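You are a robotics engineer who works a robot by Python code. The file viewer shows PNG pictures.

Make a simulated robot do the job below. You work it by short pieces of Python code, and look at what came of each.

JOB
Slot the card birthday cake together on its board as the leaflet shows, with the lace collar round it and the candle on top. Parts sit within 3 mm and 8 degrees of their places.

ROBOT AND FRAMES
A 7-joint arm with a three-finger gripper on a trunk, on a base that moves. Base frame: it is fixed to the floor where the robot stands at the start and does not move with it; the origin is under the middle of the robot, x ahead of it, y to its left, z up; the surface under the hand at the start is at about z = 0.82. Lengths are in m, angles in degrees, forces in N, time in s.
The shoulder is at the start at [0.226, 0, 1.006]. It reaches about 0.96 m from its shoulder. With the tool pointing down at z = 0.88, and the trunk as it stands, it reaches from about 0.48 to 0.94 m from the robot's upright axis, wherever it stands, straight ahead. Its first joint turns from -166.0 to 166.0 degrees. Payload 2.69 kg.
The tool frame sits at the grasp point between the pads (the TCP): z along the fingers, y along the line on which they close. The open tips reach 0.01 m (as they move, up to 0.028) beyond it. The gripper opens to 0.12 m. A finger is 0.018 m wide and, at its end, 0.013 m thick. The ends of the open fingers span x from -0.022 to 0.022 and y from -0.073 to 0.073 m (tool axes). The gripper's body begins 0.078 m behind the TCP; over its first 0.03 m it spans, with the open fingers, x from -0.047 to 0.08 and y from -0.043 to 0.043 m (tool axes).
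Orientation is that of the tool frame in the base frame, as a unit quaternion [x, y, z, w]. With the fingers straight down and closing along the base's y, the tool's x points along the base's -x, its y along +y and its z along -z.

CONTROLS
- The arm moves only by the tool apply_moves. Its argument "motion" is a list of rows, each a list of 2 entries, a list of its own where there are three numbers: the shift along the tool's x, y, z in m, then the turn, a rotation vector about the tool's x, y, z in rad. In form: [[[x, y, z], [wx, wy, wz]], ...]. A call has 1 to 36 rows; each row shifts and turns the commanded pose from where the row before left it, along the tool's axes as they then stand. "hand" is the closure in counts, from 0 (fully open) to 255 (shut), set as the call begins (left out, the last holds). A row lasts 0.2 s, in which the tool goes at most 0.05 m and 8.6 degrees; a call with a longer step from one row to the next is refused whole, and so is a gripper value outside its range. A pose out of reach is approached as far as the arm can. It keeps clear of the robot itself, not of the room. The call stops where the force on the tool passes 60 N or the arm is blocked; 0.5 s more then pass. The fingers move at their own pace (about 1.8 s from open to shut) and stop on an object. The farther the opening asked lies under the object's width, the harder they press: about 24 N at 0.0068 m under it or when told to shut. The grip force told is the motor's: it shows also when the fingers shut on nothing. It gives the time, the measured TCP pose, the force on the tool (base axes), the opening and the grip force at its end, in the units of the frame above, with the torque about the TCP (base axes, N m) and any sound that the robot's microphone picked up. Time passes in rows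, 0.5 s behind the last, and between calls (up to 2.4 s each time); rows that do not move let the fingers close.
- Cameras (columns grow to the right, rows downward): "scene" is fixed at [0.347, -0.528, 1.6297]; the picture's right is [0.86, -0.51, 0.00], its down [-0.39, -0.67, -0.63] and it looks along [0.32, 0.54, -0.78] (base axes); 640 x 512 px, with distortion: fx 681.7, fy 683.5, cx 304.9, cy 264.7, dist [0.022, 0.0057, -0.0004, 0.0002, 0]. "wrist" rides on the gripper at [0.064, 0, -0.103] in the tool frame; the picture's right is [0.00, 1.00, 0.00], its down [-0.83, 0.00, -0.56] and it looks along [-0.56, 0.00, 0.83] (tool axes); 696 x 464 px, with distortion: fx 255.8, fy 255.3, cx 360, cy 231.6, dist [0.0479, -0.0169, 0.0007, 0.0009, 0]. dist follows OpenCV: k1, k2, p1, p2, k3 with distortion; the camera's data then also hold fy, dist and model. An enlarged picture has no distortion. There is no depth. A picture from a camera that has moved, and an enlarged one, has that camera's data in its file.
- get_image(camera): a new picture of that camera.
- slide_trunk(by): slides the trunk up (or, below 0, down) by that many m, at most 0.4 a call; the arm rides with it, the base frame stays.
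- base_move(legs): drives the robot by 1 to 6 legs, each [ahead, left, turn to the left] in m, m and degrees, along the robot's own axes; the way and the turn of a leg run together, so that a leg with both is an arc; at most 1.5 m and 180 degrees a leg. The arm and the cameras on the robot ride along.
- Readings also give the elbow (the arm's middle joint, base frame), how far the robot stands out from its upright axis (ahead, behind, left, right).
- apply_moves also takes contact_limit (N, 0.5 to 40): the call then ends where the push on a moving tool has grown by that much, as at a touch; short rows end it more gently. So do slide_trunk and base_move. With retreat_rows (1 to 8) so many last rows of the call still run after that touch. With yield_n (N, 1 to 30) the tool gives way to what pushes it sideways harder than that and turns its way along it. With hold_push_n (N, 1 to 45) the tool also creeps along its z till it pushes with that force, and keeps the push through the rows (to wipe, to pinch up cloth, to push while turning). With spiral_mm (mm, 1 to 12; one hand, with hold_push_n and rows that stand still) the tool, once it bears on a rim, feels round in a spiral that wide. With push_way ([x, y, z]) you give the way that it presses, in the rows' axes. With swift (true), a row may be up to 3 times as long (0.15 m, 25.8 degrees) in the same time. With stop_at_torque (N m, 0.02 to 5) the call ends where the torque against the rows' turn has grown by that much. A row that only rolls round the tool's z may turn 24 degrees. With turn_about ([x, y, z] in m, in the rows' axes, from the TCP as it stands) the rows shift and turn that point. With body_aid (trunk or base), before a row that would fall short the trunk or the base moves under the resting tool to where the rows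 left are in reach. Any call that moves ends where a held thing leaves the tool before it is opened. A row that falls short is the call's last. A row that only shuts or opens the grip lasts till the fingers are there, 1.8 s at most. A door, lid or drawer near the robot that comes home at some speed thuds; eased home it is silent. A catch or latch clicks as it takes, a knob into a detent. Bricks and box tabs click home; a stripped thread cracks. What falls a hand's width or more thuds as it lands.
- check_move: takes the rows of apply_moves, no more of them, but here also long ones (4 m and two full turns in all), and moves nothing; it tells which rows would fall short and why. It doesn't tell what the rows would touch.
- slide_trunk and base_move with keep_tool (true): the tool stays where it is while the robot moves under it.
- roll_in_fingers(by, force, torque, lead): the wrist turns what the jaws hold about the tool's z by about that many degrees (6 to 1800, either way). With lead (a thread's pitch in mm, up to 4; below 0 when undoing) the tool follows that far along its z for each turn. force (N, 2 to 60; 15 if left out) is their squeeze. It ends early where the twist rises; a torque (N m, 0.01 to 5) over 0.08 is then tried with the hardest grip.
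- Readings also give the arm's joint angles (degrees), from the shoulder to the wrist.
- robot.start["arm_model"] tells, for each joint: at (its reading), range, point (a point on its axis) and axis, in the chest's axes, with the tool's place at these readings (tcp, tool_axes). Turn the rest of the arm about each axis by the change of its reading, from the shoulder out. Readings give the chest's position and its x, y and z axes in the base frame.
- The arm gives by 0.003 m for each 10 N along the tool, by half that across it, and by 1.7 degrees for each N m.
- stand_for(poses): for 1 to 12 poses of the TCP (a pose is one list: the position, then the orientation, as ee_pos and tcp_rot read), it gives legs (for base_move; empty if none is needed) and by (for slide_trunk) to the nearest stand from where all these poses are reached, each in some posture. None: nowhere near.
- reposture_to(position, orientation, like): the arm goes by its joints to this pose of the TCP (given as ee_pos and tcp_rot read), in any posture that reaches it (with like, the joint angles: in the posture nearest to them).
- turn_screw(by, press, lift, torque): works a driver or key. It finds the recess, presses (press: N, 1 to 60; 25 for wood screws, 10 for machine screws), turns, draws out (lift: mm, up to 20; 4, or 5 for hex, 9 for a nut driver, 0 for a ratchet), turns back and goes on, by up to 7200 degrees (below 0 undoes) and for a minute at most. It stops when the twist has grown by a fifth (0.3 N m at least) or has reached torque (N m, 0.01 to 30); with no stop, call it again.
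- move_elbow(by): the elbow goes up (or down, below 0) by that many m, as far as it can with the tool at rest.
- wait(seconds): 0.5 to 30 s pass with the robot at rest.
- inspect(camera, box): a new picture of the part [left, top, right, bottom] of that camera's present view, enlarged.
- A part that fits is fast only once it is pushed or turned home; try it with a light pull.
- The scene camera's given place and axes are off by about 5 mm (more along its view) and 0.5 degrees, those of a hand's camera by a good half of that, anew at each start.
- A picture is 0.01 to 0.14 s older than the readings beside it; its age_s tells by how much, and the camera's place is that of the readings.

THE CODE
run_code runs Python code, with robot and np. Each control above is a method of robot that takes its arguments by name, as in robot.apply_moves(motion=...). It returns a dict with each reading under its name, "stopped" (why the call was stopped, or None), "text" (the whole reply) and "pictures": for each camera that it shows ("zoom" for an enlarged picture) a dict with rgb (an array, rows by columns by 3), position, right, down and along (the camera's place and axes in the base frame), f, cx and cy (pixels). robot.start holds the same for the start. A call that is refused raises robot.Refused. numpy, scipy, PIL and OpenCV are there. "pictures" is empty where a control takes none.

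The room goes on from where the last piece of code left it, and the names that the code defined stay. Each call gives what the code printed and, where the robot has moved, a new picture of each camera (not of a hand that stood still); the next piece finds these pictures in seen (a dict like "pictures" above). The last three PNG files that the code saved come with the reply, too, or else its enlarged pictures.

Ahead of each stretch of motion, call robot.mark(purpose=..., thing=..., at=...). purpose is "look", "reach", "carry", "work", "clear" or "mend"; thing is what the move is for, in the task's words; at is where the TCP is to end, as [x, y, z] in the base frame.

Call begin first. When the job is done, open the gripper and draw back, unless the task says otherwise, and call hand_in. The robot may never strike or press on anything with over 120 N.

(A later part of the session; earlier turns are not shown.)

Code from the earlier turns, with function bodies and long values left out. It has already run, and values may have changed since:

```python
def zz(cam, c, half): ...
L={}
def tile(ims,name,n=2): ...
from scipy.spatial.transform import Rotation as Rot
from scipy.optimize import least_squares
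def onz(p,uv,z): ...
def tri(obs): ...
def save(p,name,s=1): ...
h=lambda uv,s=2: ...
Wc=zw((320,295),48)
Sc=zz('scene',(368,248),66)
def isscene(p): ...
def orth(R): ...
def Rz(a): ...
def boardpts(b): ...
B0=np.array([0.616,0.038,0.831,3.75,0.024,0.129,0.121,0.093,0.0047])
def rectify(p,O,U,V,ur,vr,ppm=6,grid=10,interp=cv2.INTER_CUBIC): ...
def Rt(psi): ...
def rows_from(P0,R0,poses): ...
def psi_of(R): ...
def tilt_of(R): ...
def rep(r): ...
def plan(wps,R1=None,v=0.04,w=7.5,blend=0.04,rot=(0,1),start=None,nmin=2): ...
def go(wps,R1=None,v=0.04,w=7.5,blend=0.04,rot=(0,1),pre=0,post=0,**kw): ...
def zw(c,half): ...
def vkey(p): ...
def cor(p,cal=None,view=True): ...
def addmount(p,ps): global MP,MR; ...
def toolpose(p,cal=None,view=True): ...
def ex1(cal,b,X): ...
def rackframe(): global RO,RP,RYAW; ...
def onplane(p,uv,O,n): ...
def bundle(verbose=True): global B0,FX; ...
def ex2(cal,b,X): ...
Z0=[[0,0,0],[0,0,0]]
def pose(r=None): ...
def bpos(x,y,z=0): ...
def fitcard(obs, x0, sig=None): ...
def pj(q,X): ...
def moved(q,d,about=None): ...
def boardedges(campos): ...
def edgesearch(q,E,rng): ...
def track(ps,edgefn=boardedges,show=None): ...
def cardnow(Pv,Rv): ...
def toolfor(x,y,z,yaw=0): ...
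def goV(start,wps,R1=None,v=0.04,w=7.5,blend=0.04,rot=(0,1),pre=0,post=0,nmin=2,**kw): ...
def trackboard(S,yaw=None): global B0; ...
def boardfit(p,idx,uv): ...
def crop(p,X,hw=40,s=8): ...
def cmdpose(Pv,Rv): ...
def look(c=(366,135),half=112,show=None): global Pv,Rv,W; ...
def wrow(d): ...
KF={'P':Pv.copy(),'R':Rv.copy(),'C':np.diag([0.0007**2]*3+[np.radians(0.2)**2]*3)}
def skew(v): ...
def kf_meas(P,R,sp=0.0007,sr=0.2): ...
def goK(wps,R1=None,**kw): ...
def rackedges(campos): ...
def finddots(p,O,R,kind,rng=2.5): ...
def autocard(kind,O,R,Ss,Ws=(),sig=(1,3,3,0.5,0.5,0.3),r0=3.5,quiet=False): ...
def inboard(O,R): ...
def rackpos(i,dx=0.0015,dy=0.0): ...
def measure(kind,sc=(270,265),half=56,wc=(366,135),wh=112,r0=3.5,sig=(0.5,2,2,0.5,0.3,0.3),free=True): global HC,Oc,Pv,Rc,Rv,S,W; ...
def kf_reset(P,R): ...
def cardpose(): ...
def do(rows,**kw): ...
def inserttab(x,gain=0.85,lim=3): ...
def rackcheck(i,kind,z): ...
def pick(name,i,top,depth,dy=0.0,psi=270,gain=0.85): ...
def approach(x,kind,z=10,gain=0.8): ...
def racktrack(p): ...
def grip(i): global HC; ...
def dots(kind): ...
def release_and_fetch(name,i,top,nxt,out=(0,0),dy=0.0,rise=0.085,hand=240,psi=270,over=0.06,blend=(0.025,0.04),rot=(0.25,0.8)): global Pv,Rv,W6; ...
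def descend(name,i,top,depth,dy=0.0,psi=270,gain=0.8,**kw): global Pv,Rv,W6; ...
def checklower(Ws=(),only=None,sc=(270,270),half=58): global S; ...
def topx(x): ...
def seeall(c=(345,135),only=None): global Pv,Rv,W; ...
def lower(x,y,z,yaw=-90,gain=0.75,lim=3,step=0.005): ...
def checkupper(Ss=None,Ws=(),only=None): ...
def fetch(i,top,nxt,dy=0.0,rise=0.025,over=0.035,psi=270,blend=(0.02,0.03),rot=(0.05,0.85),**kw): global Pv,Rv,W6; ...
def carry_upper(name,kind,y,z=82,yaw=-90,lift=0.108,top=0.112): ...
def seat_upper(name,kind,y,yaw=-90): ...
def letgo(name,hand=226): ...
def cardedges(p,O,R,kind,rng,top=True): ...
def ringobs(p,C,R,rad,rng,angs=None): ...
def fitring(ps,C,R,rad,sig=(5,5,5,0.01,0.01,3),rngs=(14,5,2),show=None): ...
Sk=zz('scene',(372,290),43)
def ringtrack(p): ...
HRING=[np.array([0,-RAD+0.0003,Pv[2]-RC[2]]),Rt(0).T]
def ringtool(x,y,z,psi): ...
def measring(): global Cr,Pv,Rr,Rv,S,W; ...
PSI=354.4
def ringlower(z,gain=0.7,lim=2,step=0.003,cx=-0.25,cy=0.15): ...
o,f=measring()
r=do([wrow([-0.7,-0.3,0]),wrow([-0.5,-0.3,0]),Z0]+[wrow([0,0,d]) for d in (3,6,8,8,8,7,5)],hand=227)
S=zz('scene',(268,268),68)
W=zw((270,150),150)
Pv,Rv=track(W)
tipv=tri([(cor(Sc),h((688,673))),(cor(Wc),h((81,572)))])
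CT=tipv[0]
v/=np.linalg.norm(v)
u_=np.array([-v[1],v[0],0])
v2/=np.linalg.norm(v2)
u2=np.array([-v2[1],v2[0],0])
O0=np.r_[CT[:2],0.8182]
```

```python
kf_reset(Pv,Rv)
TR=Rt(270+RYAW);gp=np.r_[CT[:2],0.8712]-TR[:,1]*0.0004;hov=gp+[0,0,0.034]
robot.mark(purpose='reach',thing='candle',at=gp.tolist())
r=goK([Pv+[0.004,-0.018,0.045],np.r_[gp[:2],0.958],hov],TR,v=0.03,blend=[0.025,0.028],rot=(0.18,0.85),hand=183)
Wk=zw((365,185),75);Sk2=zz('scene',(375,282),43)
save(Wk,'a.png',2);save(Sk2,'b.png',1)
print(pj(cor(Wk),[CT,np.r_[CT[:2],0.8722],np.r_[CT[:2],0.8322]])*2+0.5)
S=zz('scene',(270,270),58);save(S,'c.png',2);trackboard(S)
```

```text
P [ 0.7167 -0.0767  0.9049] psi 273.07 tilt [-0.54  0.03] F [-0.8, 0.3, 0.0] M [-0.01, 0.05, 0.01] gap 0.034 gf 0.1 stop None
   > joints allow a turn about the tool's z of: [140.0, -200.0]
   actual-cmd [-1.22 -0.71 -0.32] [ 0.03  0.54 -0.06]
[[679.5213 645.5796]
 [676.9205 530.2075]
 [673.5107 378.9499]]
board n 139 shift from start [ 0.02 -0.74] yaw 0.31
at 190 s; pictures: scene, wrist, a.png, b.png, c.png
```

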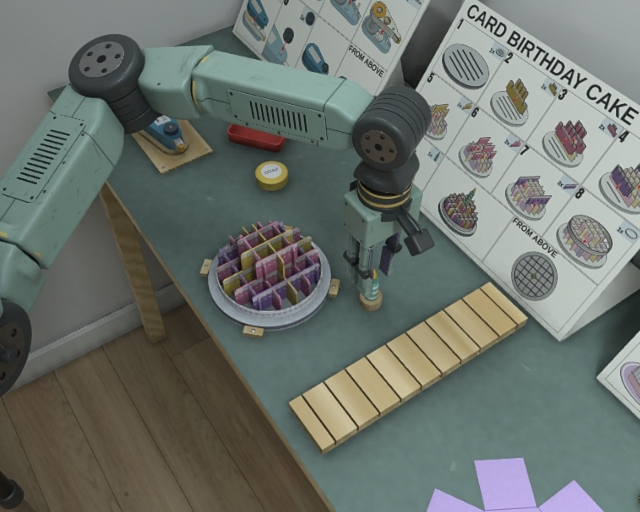

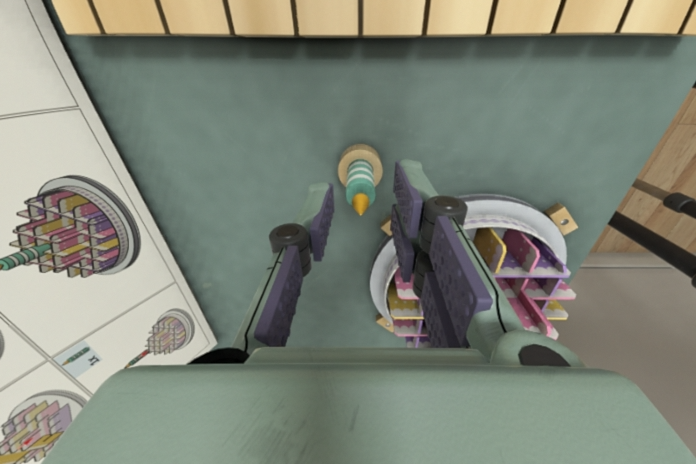

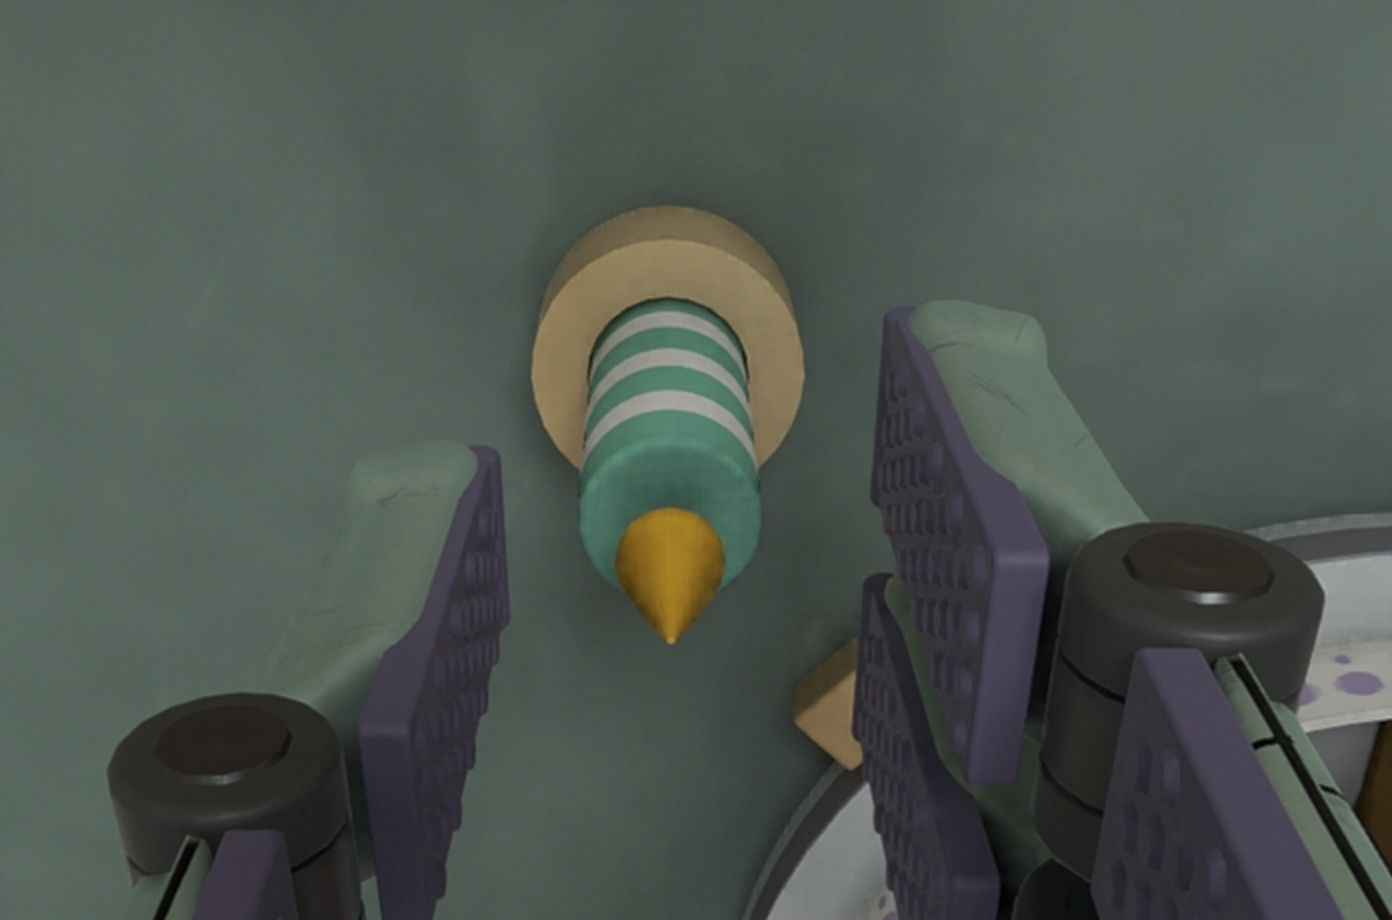

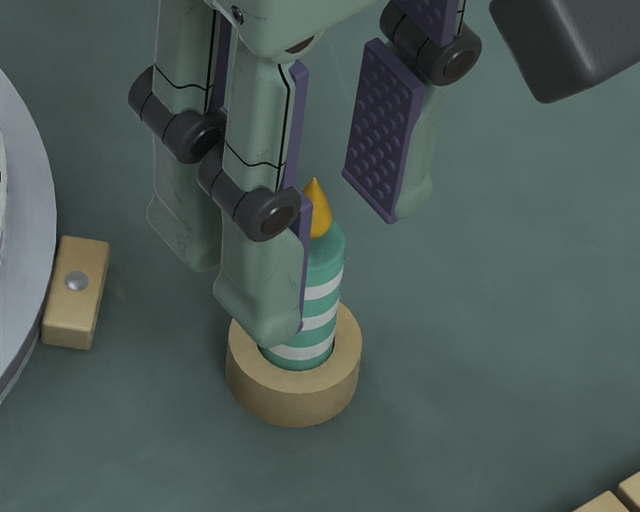

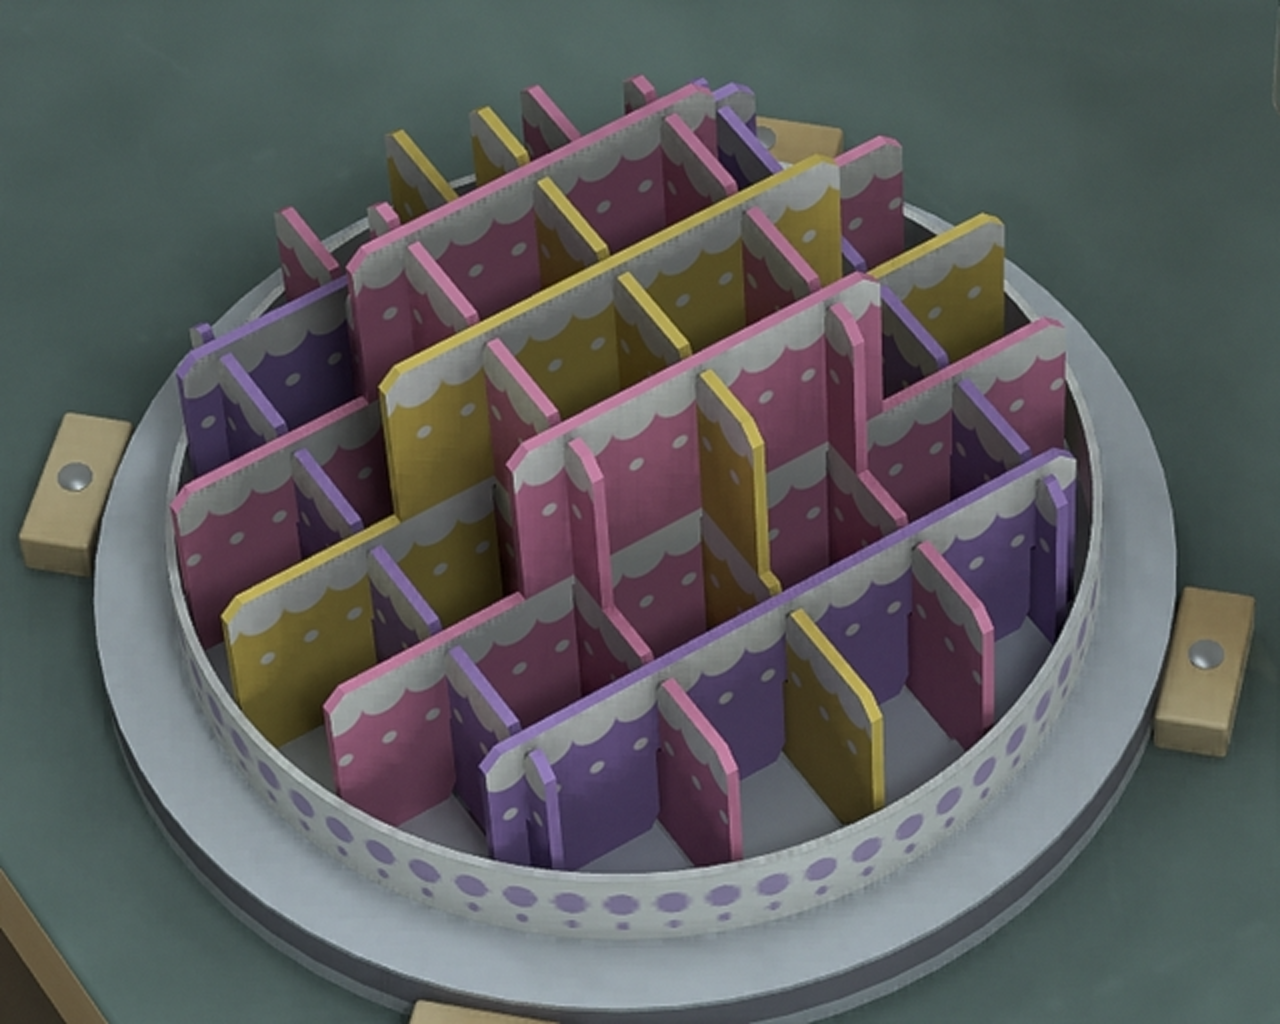

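```python
def pnp_t(p,X,uv):
    q=cor(p,view=False);P,R=toolpose(p,view=False)
    s=least_squares(lambda d:np.r_[(pj(moved(q,np.r_[d,0,0,0]),X)-uv).ravel(),d/2],np.zeros(3));print(s.x.round(2),s.fun.round(1));return P+s.x/1000,R
Pv,Rv=pnp_t(Wk,[CT,np.r_[CT[:2],0.8322]+Rz(RYAW)@[0,-0.016,0]],h([(671,642),(668,240)]));print((Pv-hov)*1000)
kf_reset(Pv*0.75+hov*0.25,orth(Rv*0.65+TR*0.35))
r=goK([gp+[0,0,0.02],gp],TR,v=0.012,blend=0.005,rot=(0,0.5))
Wk=zw((365,205),75);save(Wk,'a.png',2)
P,R=toolpose(Wk);print(pj(cor(Wk),[P+R@[0,0.0004,z] for z in(-0.023,-0.001,0.039)])*2+0.5,(P-gp)*1000)
```

```text
[-0.69 -0.04  0.58] [ 0.1  0.1 -0.1 -0.1 -0.3 -0.   0.3]
[-1.6145 -1.5053 -0.9118]
P [ 0.719  -0.0752  0.8709] psi 273.12 tilt [-0.52  0.05] F [-0.5, -0.2, 0.3] M [0.03, 0.0, 0.02] gap 0.034 gf 0.1 stop None
   > joints allow a turn about the tool's z of: [140.0, -200.0]
   actual-cmd [ 1.05  0.81 -0.29] [ 0.05  0.52 -0.01]
[[697.1697 749.4441]
 [693.5387 575.3929]
 [689.1065 362.9367]] [0.3511 0.7945 0.8783]
at 191 s; pictures: scene, wrist, a.png
```

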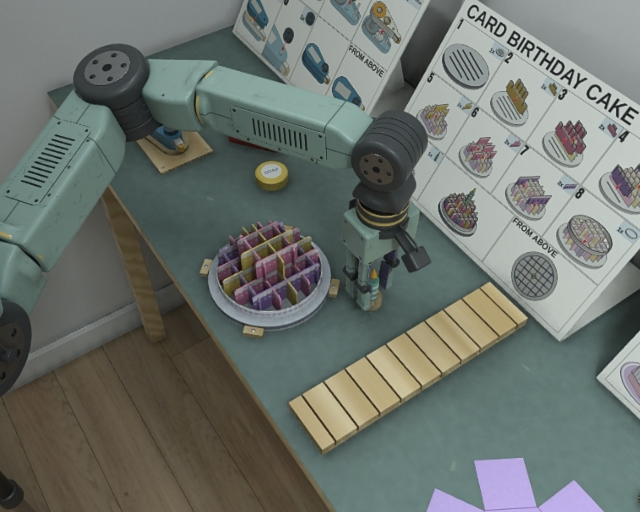

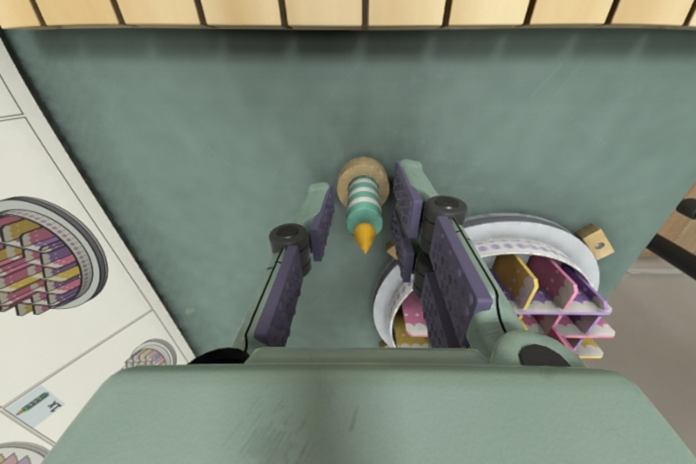

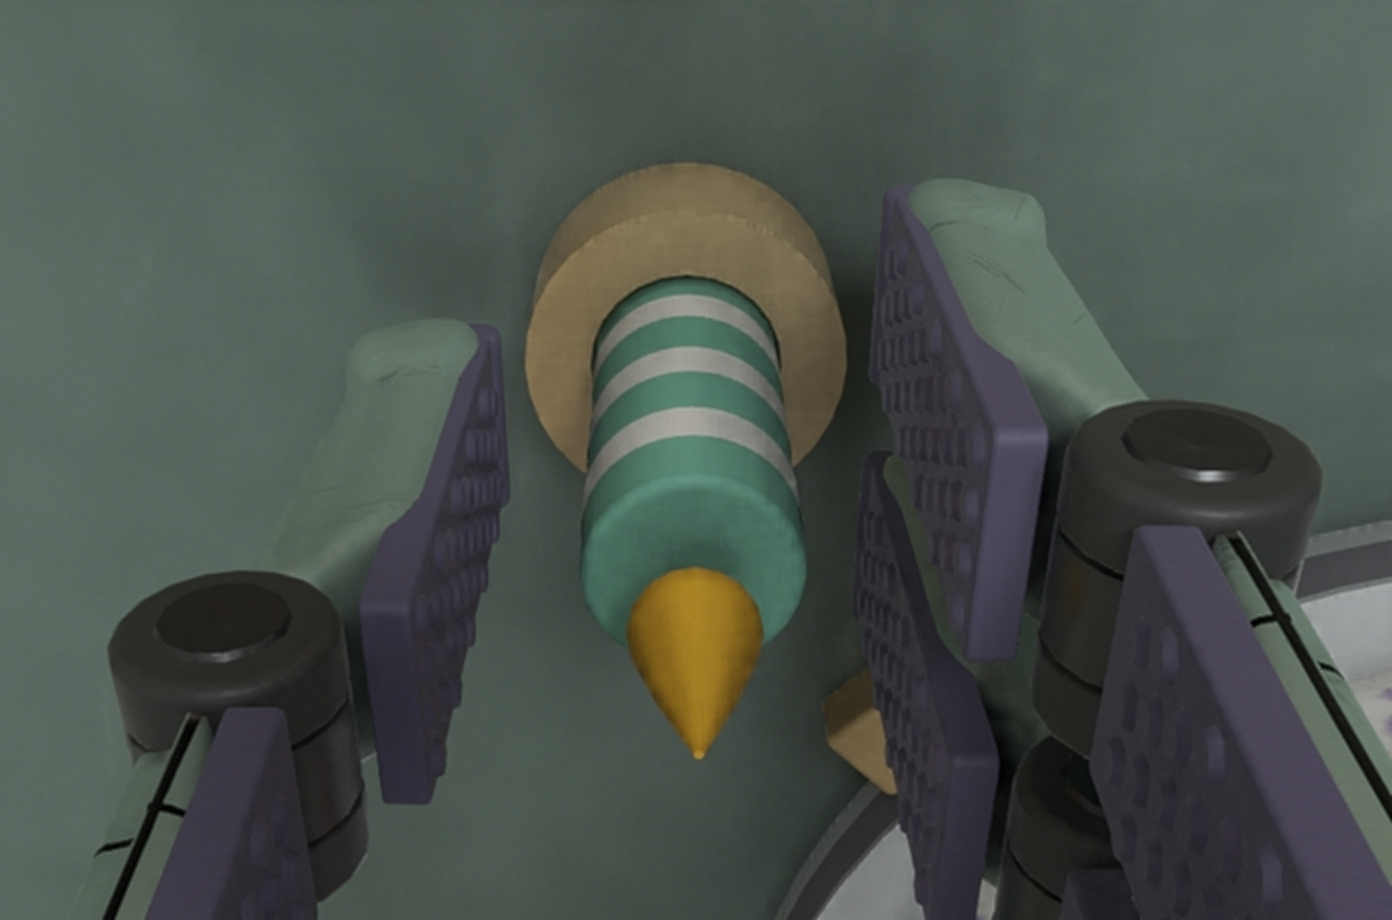

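```python
r=do([Z0],hand=255)
if 0.012<r['finger_gap']<0.019 and np.linalg.norm(r['contact_force'])<6:
    TR=Rt(270+B0[3]);T=bpos(0,0.0002,0.075+0.053+0.012)
    robot.mark(purpose='carry',thing='candle',at=T.tolist())
    P,R=KF['P'],KF['R']
    ps=[(P+[0,0,z],R) for z in (0.003,0.009,0.017)]
    _,ps2=plan([P+[0,0,0.122],[T[0],T[1],P[2]+0.125],T],TR,v=0.028,blend=[0.035,0.022],rot=(0.2,0.8),start=ps[-1])
    r=do(rows_from(P,R,ps+ps2))
    S=zz('scene',(268,262),66);trackboard(S);W=zw((366,135),120);Pv,Rv=track(W,show='a.png')
    Wk=zw((364,185),70);Wk2=zw((364,160),39);Sk3=zz('scene',(266,222),43)
    save(Wk2,'b.png',2);tile([crop(Sk3,Pv+Rv@[0,0,0.045],100,6)],'c.png',1)
```

```text
P [ 0.7187 -0.0755  0.871 ] psi 273.11 tilt [-0.1  -0.32] F [0.4, 0.5, -0.2] M [-0.02, 0.04, 0.0] gap 0.0169 gf 24.0 stop None
   > mean force: [0.02, -0.23, -0.09]
   > joints allow a turn about the tool's z of: [140.0, -200.0]
P [0.6113 0.035  0.9706] psi 273.10 tilt [-0.15 -0.03] F [0.0, 0.5, 0.1] M [-0.02, -0.02, 0.01] gap 0.0169 gf 23.3 stop None
   > joints allow a turn about the tool's z of: [140.0, -60.0]
   actual-cmd [-0.32  2.04  0.5 ] [-0.03  0.15 -0.32]
board n 138 shift from start [-0.02 -0.81] yaw 0.31
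track n 160 med 0.12 d [-0.47  0.3  -0.99  0.02  0.   -0.01] P [0.6107 0.0343 0.9704] psi 273.30 tilt [-0.1  -0.15]
at 196 s; pictures: scene, wrist, a.png, b.png, c.png
```

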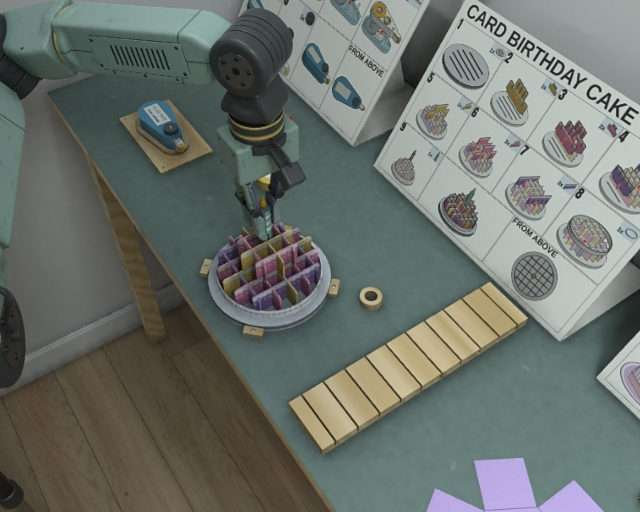

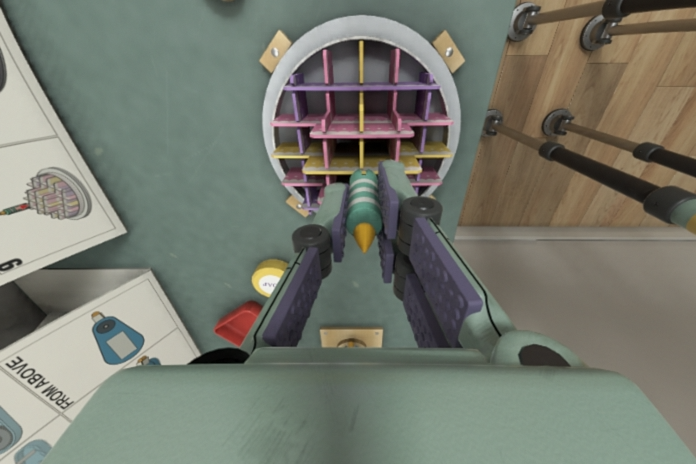

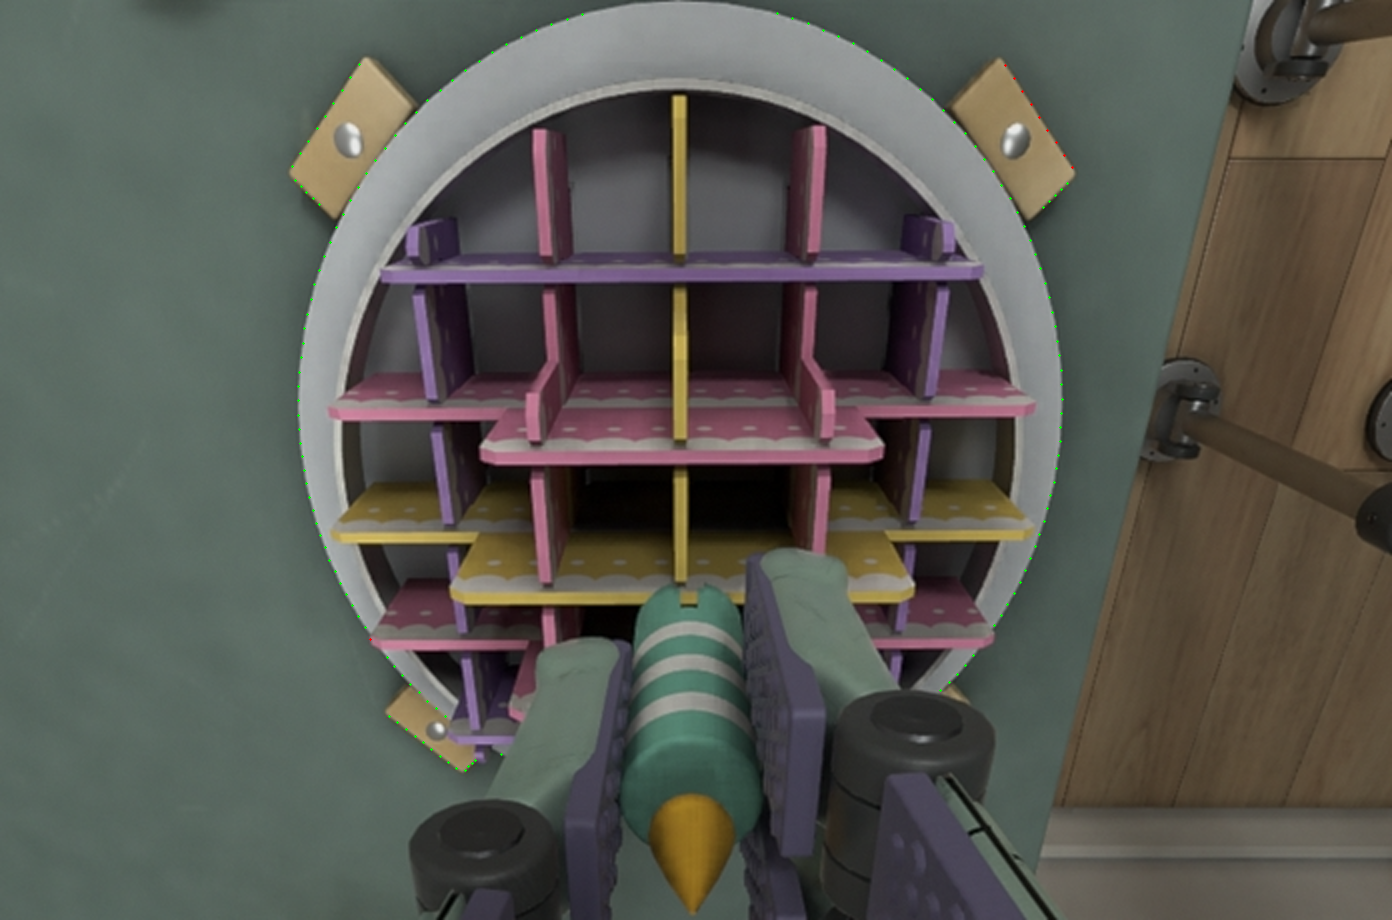

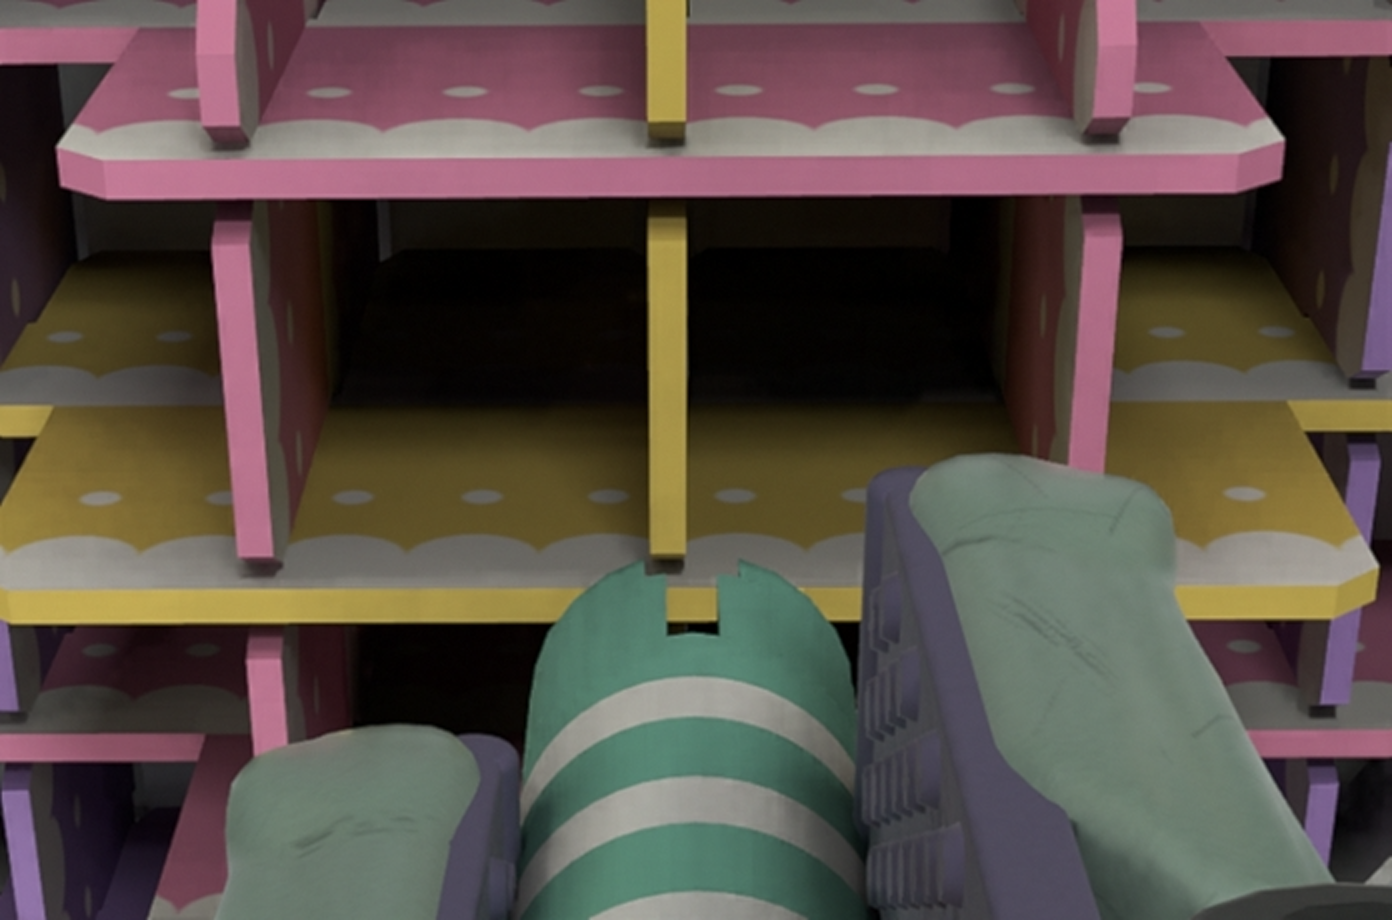

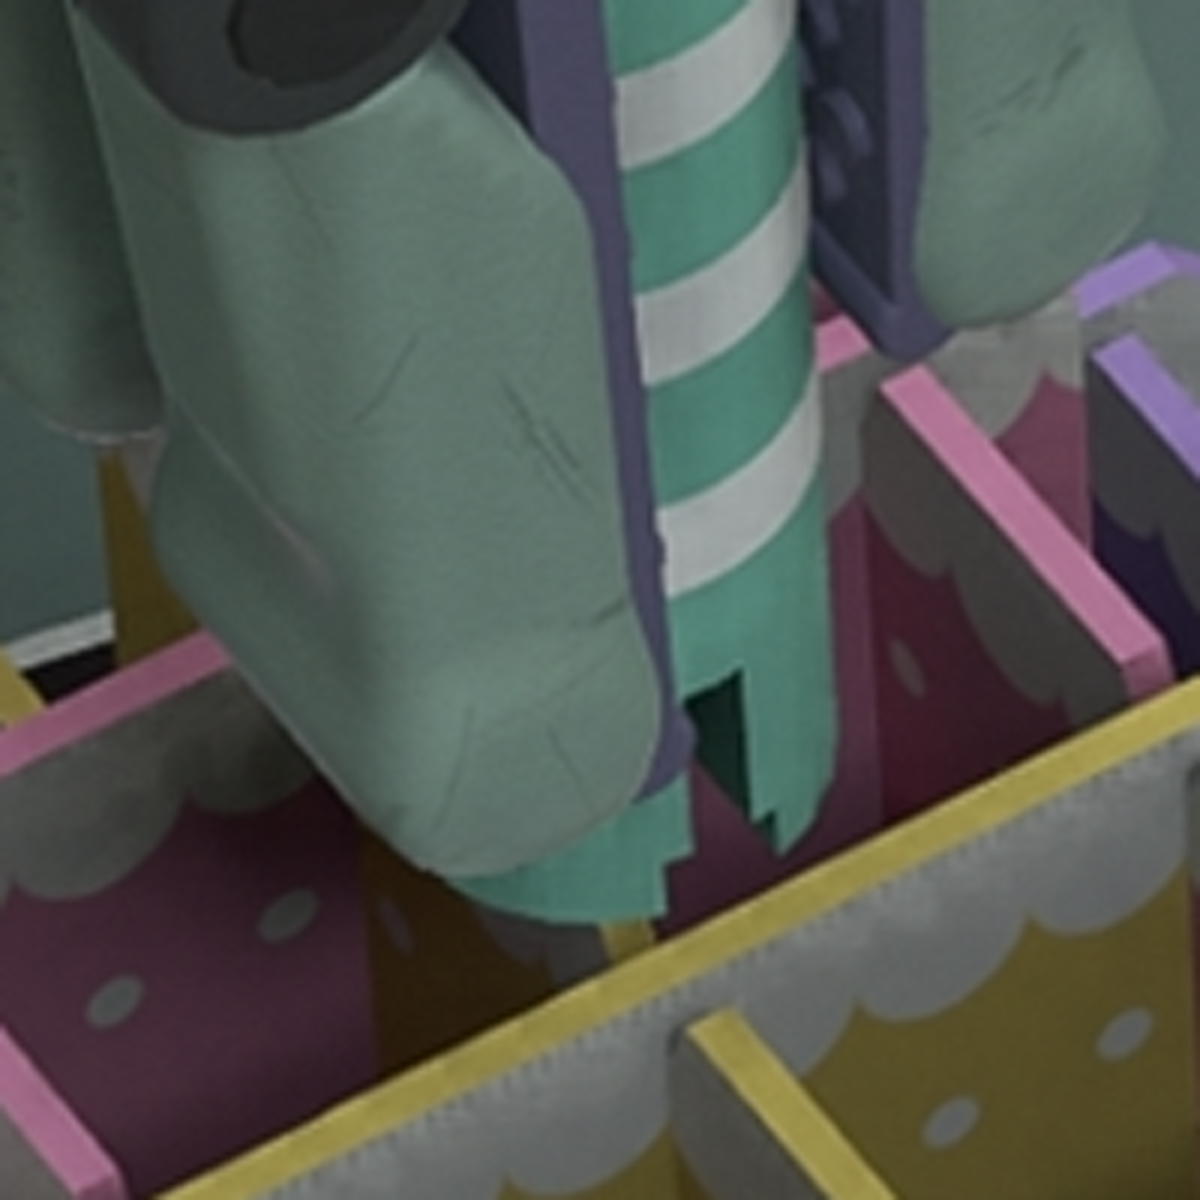

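```python
u0=np.round(pj(cor(Sk3),Pv+Rv@[0,0,0.045])[0]);hc=lambda c:u0-100+(np.array(c,float)+0.5)/6-0.5
RB=Rz(B0[3]);tb=lambda X:((np.array(X)-B0[:3])@RB*1000)
Q={}
for n,s_,w_ in [('top+',(742,668),(667,635)),('step+',(751,822),(666,575)),('mouth+',(780,857),(646,560)),('step-',(694,853),(717,575)),('mouth-',(667,912),(740,560)),('low-',(688,1028),(686,554)),('low+',(728,1008),(650,554))]:
    X,e=tri([(cor(Sk3),hc(s_)),(cor(Wk2),h(w_))]);Q[n]=X;print(n,tb(X).round(2),(Rv.T@(X-Pv)*1000).round(2),np.round(e[0]*1000,2))
zt=(Q['low-'][2]+Q['low+'][2])/2
print('upper, wrist',tb(onz(cor(Wk2),h([(500,589),(500,623),(840,587),(850,622)]),zt)).round(2))
print('upper, scene',tb(onz(cor(Sk3),hc([(660,941),(660,972)]),zt)).round(2))
print('lower, wrist',tb(onz(cor(Wk2),h([(649,218),(687,218),(650,554),(686,554)]),zt)).round(2))
# candle axis in the tool frame from its silhouette and tip
for uvs,zz_ in [([(533,680),(851,665)],0.05)]:
    print((onplane(Wk2,h(uvs),Pv+Rv[:,2]*zz_,Rv[:,2])-Pv)@Rv*1000)
print((onplane(W,h([(622,790),(761,790)]),Pv+Rv[:,2]*-0.001,Rv[:,2])-Pv)@Rv*1000,(onplane(W,h([(693,912)]),Pv+Rv[:,2]*-0.0232,Rv[:,2])-Pv)@Rv*1000)
```

```text
top+ [ 0.1 -6.8 99. ] [ 8.37 -1.02 41.38] 0.11
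step+ [ 0.12 -6.66 89.98] [ 8.2  -1.06 50.4 ] 0.1
mouth+ [ 1.25 -6.53 87.14] [ 8.07 -2.19 53.24] 0.19
step- [-2.56 -6.72 90.01] [ 8.27  1.62 50.38] 0.17
mouth- [-3.85 -6.56 87.27] [ 8.11  2.9  53.11] 0.18
low- [-1.04 -2.4  74.62] [ 3.91  0.08 65.75] 0.2
low+ [ 1.   -2.19 74.22] [ 3.69 -1.96 66.15] 0.11
upper, wrist [[  9.75  -0.07  74.42]
 [  9.81   2.02  74.42]
 [-10.22  -0.15  74.42]
 [-10.89   2.    74.42]]
upper, scene [[ 0.62  1.96 74.42]
 [-0.22  0.61 74.42]]
lower, wrist [[  0.94 -21.19  74.42]
 [ -1.15 -21.19  74.42]
 [  0.93  -2.17  74.42]
 [ -1.17  -2.17  74.42]]
[[ 2.3625 -8.1918 50.    ]
 [ 3.2344  9.0289 50.    ]]
[[ 1.1947 -8.2612 -1.    ]
 [ 1.22    8.8595 -1.    ]] [[ -0.2677   0.2399 -23.2   ]]
at 196 s; pictures: none, as the robot has not moved
```

```python
S=zz('scene',(268,262),66); trackboard(S); W=zw((366,135),120); Pv,Rv=track(W)
print(tb(Pv), Pv)
print('foot', tb(Pv+Rv@np.array([-0.0005,0.0003,0.0532])))
C=zw((364,160),39)
save(S,'a.png',1); save(W,'b.png',1); save(C,'c.png',1)
```

```text
board n 138 shift from start [-0.02 -0.81] yaw 0.31
track n 160 med 0.12 d [-0.46  0.3  -0.99  0.02  0.01 -0.01] P [0.6107 0.0343 0.9704] psi 273.30 tilt [-0.1  -0.15]
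[ -0.8232   1.6814 140.359 ] [0.6107 0.0343 0.9704]
foot [-1.2228  2.0478 87.1586]
at 196 s; pictures: a.png, b.png, c.png
```

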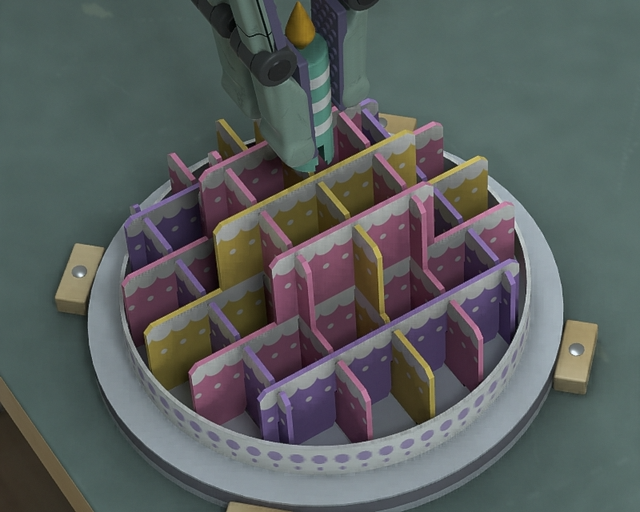

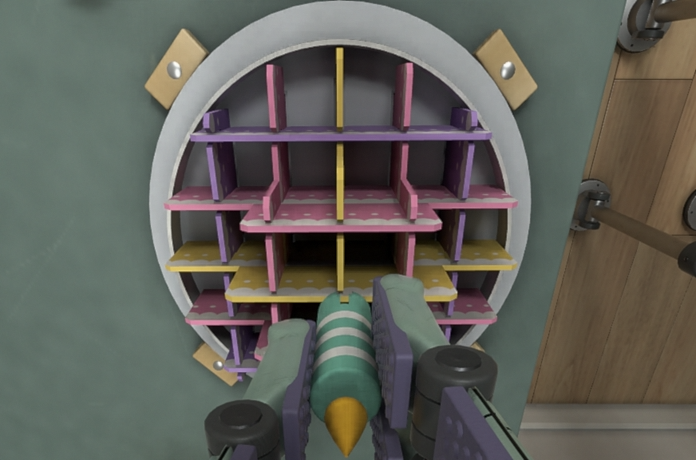

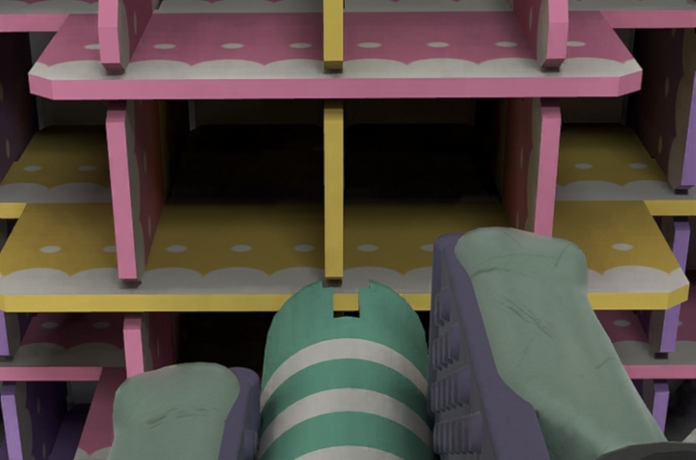

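```python
robot.mark(purpose='carry', thing='candle', at=bpos(0.0003,0.0006,0.116).tolist())
r=do([wrow([0.8,-0.8,-6]),wrow([0.3,-0.3,-5]),wrow([0,0,-2.5])],contact_limit=3)
print(r['text'])
S=zz('scene',(268,262),66); trackboard(S); W=zw((366,135),120); Pv,Rv=track(W)
print(tb(Pv), Pv)
print('foot', tb(Pv+Rv@np.array([-0.0005,0.0003,0.0532])))
C=zw((364,160),39)
S2=zz('scene',(268,240),43)
save(S2,'a.png',1); save(W,'b.png',1); save(C,'c.png',1)
```

```text
P [0.6125 0.0322 0.9558] psi 273.07 tilt [-0.14  0.01] F [1.0, 0.5, 0.1] M [0.01, -0.03, 0.0] gap 0.0169 gf 23.9 stop None
   > joints allow a turn about the tool's z of: [140.0, -70.0]
   actual-cmd [-0.4  -0.47 -0.87] [ 0.03  0.1  -0.24]
time_s: 196.8
ee_pos: [0.6121, 0.0321, 0.9557]
tcp_rot: [0.726, -0.688, -0.001, 0.001]
contact_force: [1.0, 0.5, 0.1]
moment: [0.01, -0.03, 0.0]
finger_gap: 0.0169
grasp_force: 23.9
joint angles: [-67.9, 106.2, 69.6, 118.4, 65.7, 99.4, 31.5]
elbow: [0.3828, 0.3074, 1.1208]
joints allow a turn about the tool's z of: [140.0, -70.0]
trunk travel left (down, up): [-0.583, 0.03]
robot x, y, heading: [-0.0046, -0.0008, 0.1]
stands out: [0.663, 0.306, 0.375, 0.306]
chest position: [0.1265, -0.0002, 1.0066]
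chest axes: [[1.0, 0.0, 0.0], [0.0, 1.0, 0.0], [0.0, 0.0, 1.0]]
board n 137 shift from start [-0.01 -0.81] yaw 0.31
track n 152 med 0.10 d [-0.75 -0.12  1.56  0.03 -0.05  0.07] P [0.6118 0.0321 0.9561] psi 273.24 tilt [-0.04 -0.08]
[  0.1965  -0.606  126.0674] [0.6118 0.0321 0.9561]
foot [-0.147  -0.1803 72.867 ]
at 197 s; pictures: scene, wrist, a.png, b.png, c.png
```

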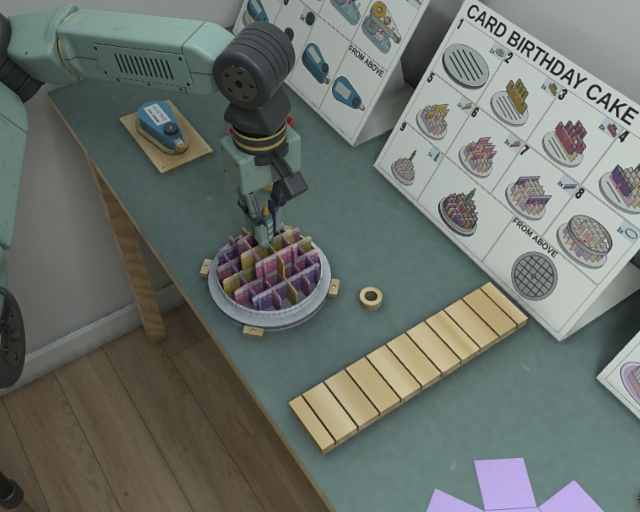

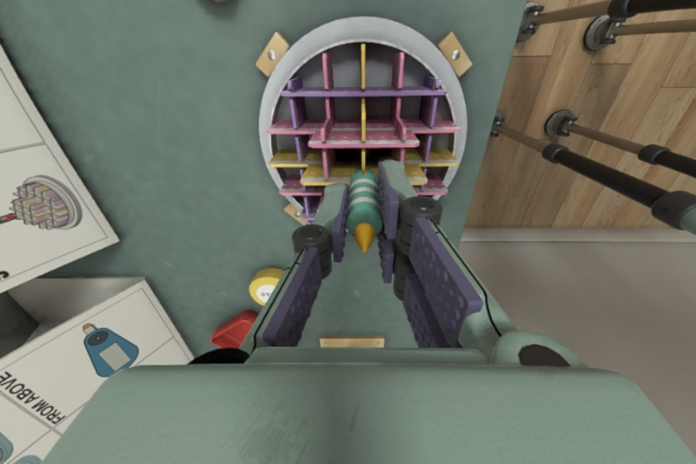

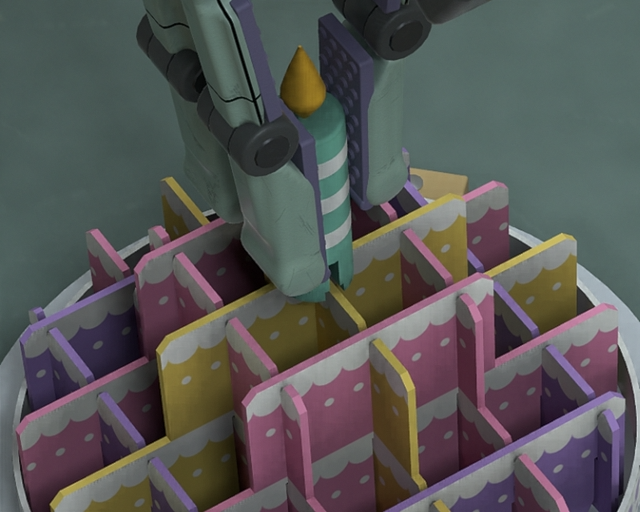

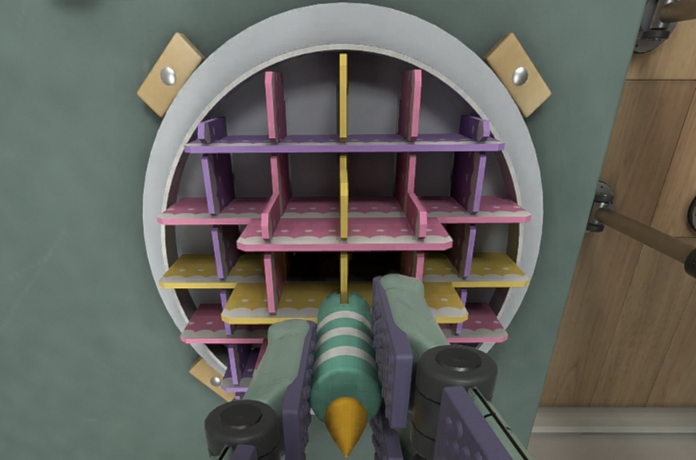

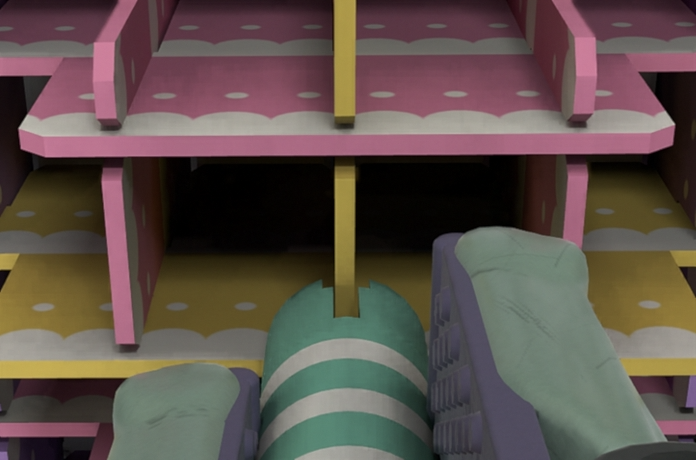

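```python
r=do([wrow([0.05,0.9,0])],contact_limit=3)
S=zz('scene',(268,262),66); trackboard(S); W=zw((366,135),120); Pv,Rv=track(W)
print(tb(Pv), Pv)
print('foot', tb(Pv+Rv@np.array([-0.0005,0.0003,0.0532])))
C=zw((364,160),39)
S2=zz('scene',(268,240),43)
save(S2,'a.png',1); save(C,'c.png',1)
```

```text
P [0.6121 0.0337 0.9566] psi 273.10 tilt [-0.11 -0.06] F [-0.9, -0.3, 0.0] M [0.02, 0.03, -0.02] gap 0.0169 gf 24.3 stop None
   > joints allow a turn about the tool's z of: [140.0, -70.0]
   actual-cmd [-0.74  0.26  0.11] [-0.03  0.07 -0.16]
board n 139 shift from start [-0.02 -0.81] yaw 0.31
track n 149 med 0.14 d [-0.1   0.08 -0.15 -0.02 -0.03  0.05] P [0.6115 0.0336 0.9558] psi 273.27 tilt [-0.07 -0.08]
[ -0.0332   0.8996 125.7218] [0.6115 0.0336 0.9558]
foot [-0.3996  1.3313 72.5216]
at 197 s; pictures: scene, wrist, a.png, c.png
```

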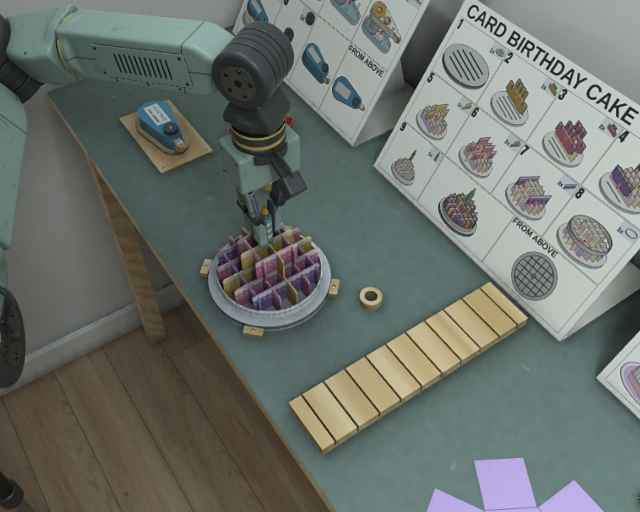

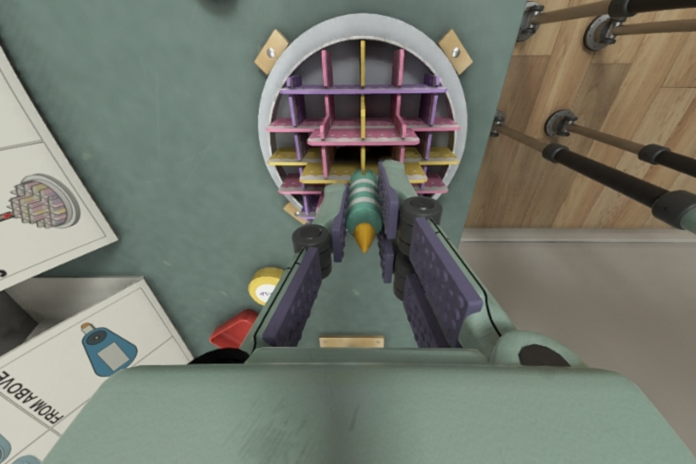

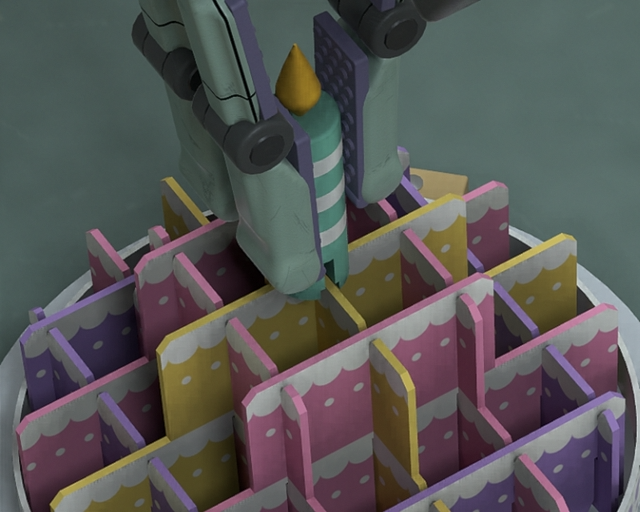

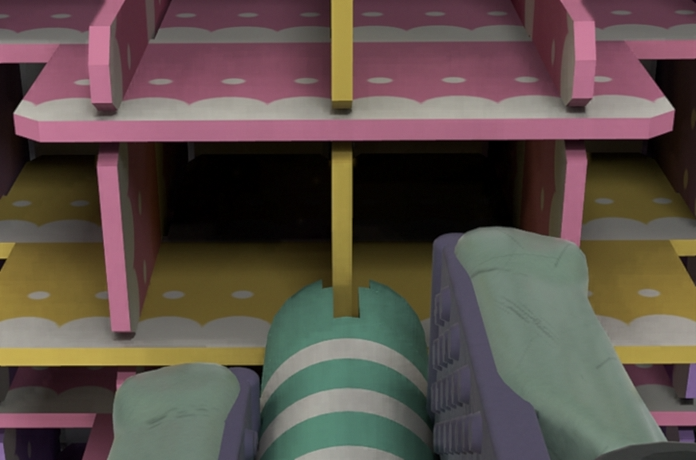

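```python
robot.mark(purpose='work', thing='candle', at=bpos(0.0003,0.0006,0.116).tolist())
r=do([wrow([0.3,-0.25,-0.3]),wrow([0,0,-1.2]),wrow([0,0,-1.5]),wrow([0,0,-2]),wrow([0,0,-2]),wrow([0,0,-1.5]),wrow([0,0,-1.2]),wrow([0,0,-1.0]),wrow([0,0,-1.0])],contact_limit=3)
S=zz('scene',(268,262),66); trackboard(S); W=zw((366,135),120); Pv,Rv=track(W)
print(tb(Pv), Pv)
print('foot', tb(Pv+Rv@np.array([-0.0005,0.0003,0.0532])))
C=zw((364,160),39)
S2=zz('scene',(268,240),43)
save(S2,'a.png',1); save(C,'c.png',1)
```

```text
P [0.614  0.033  0.9466] psi 273.08 tilt [-0.12 -0.04] F [0.2, -0.7, 1.5] M [0.02, 0.01, 0.0] gap 0.0169 gf 24.0 stop stopped in row 9: the force on the tool changed by as much as was asked; the commanded pose now lies on the row's line, as far along as the tool got
   > joints allow a turn about the tool's z of: [140.0, -80.0]
   > stopped in row 9: the force on the tool changed by as much as was asked; the commanded pose now lies on the row's line, as far along as the tool got
board n 139 shift from start [-0.02 -0.81] yaw 0.31
track n 149 med 0.13 d [ 0.47  0.73  0.09 -0.05 -0.01  0.09] P [0.6134 0.0327 0.9458] psi 273.27 tilt [-0.02 -0.09]
[  1.7693  -0.033  115.7728] [0.6134 0.0327 0.9458]
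foot [ 1.4473  0.381  62.5722]
at 200 s; pictures: scene, wrist, a.png, c.png
```

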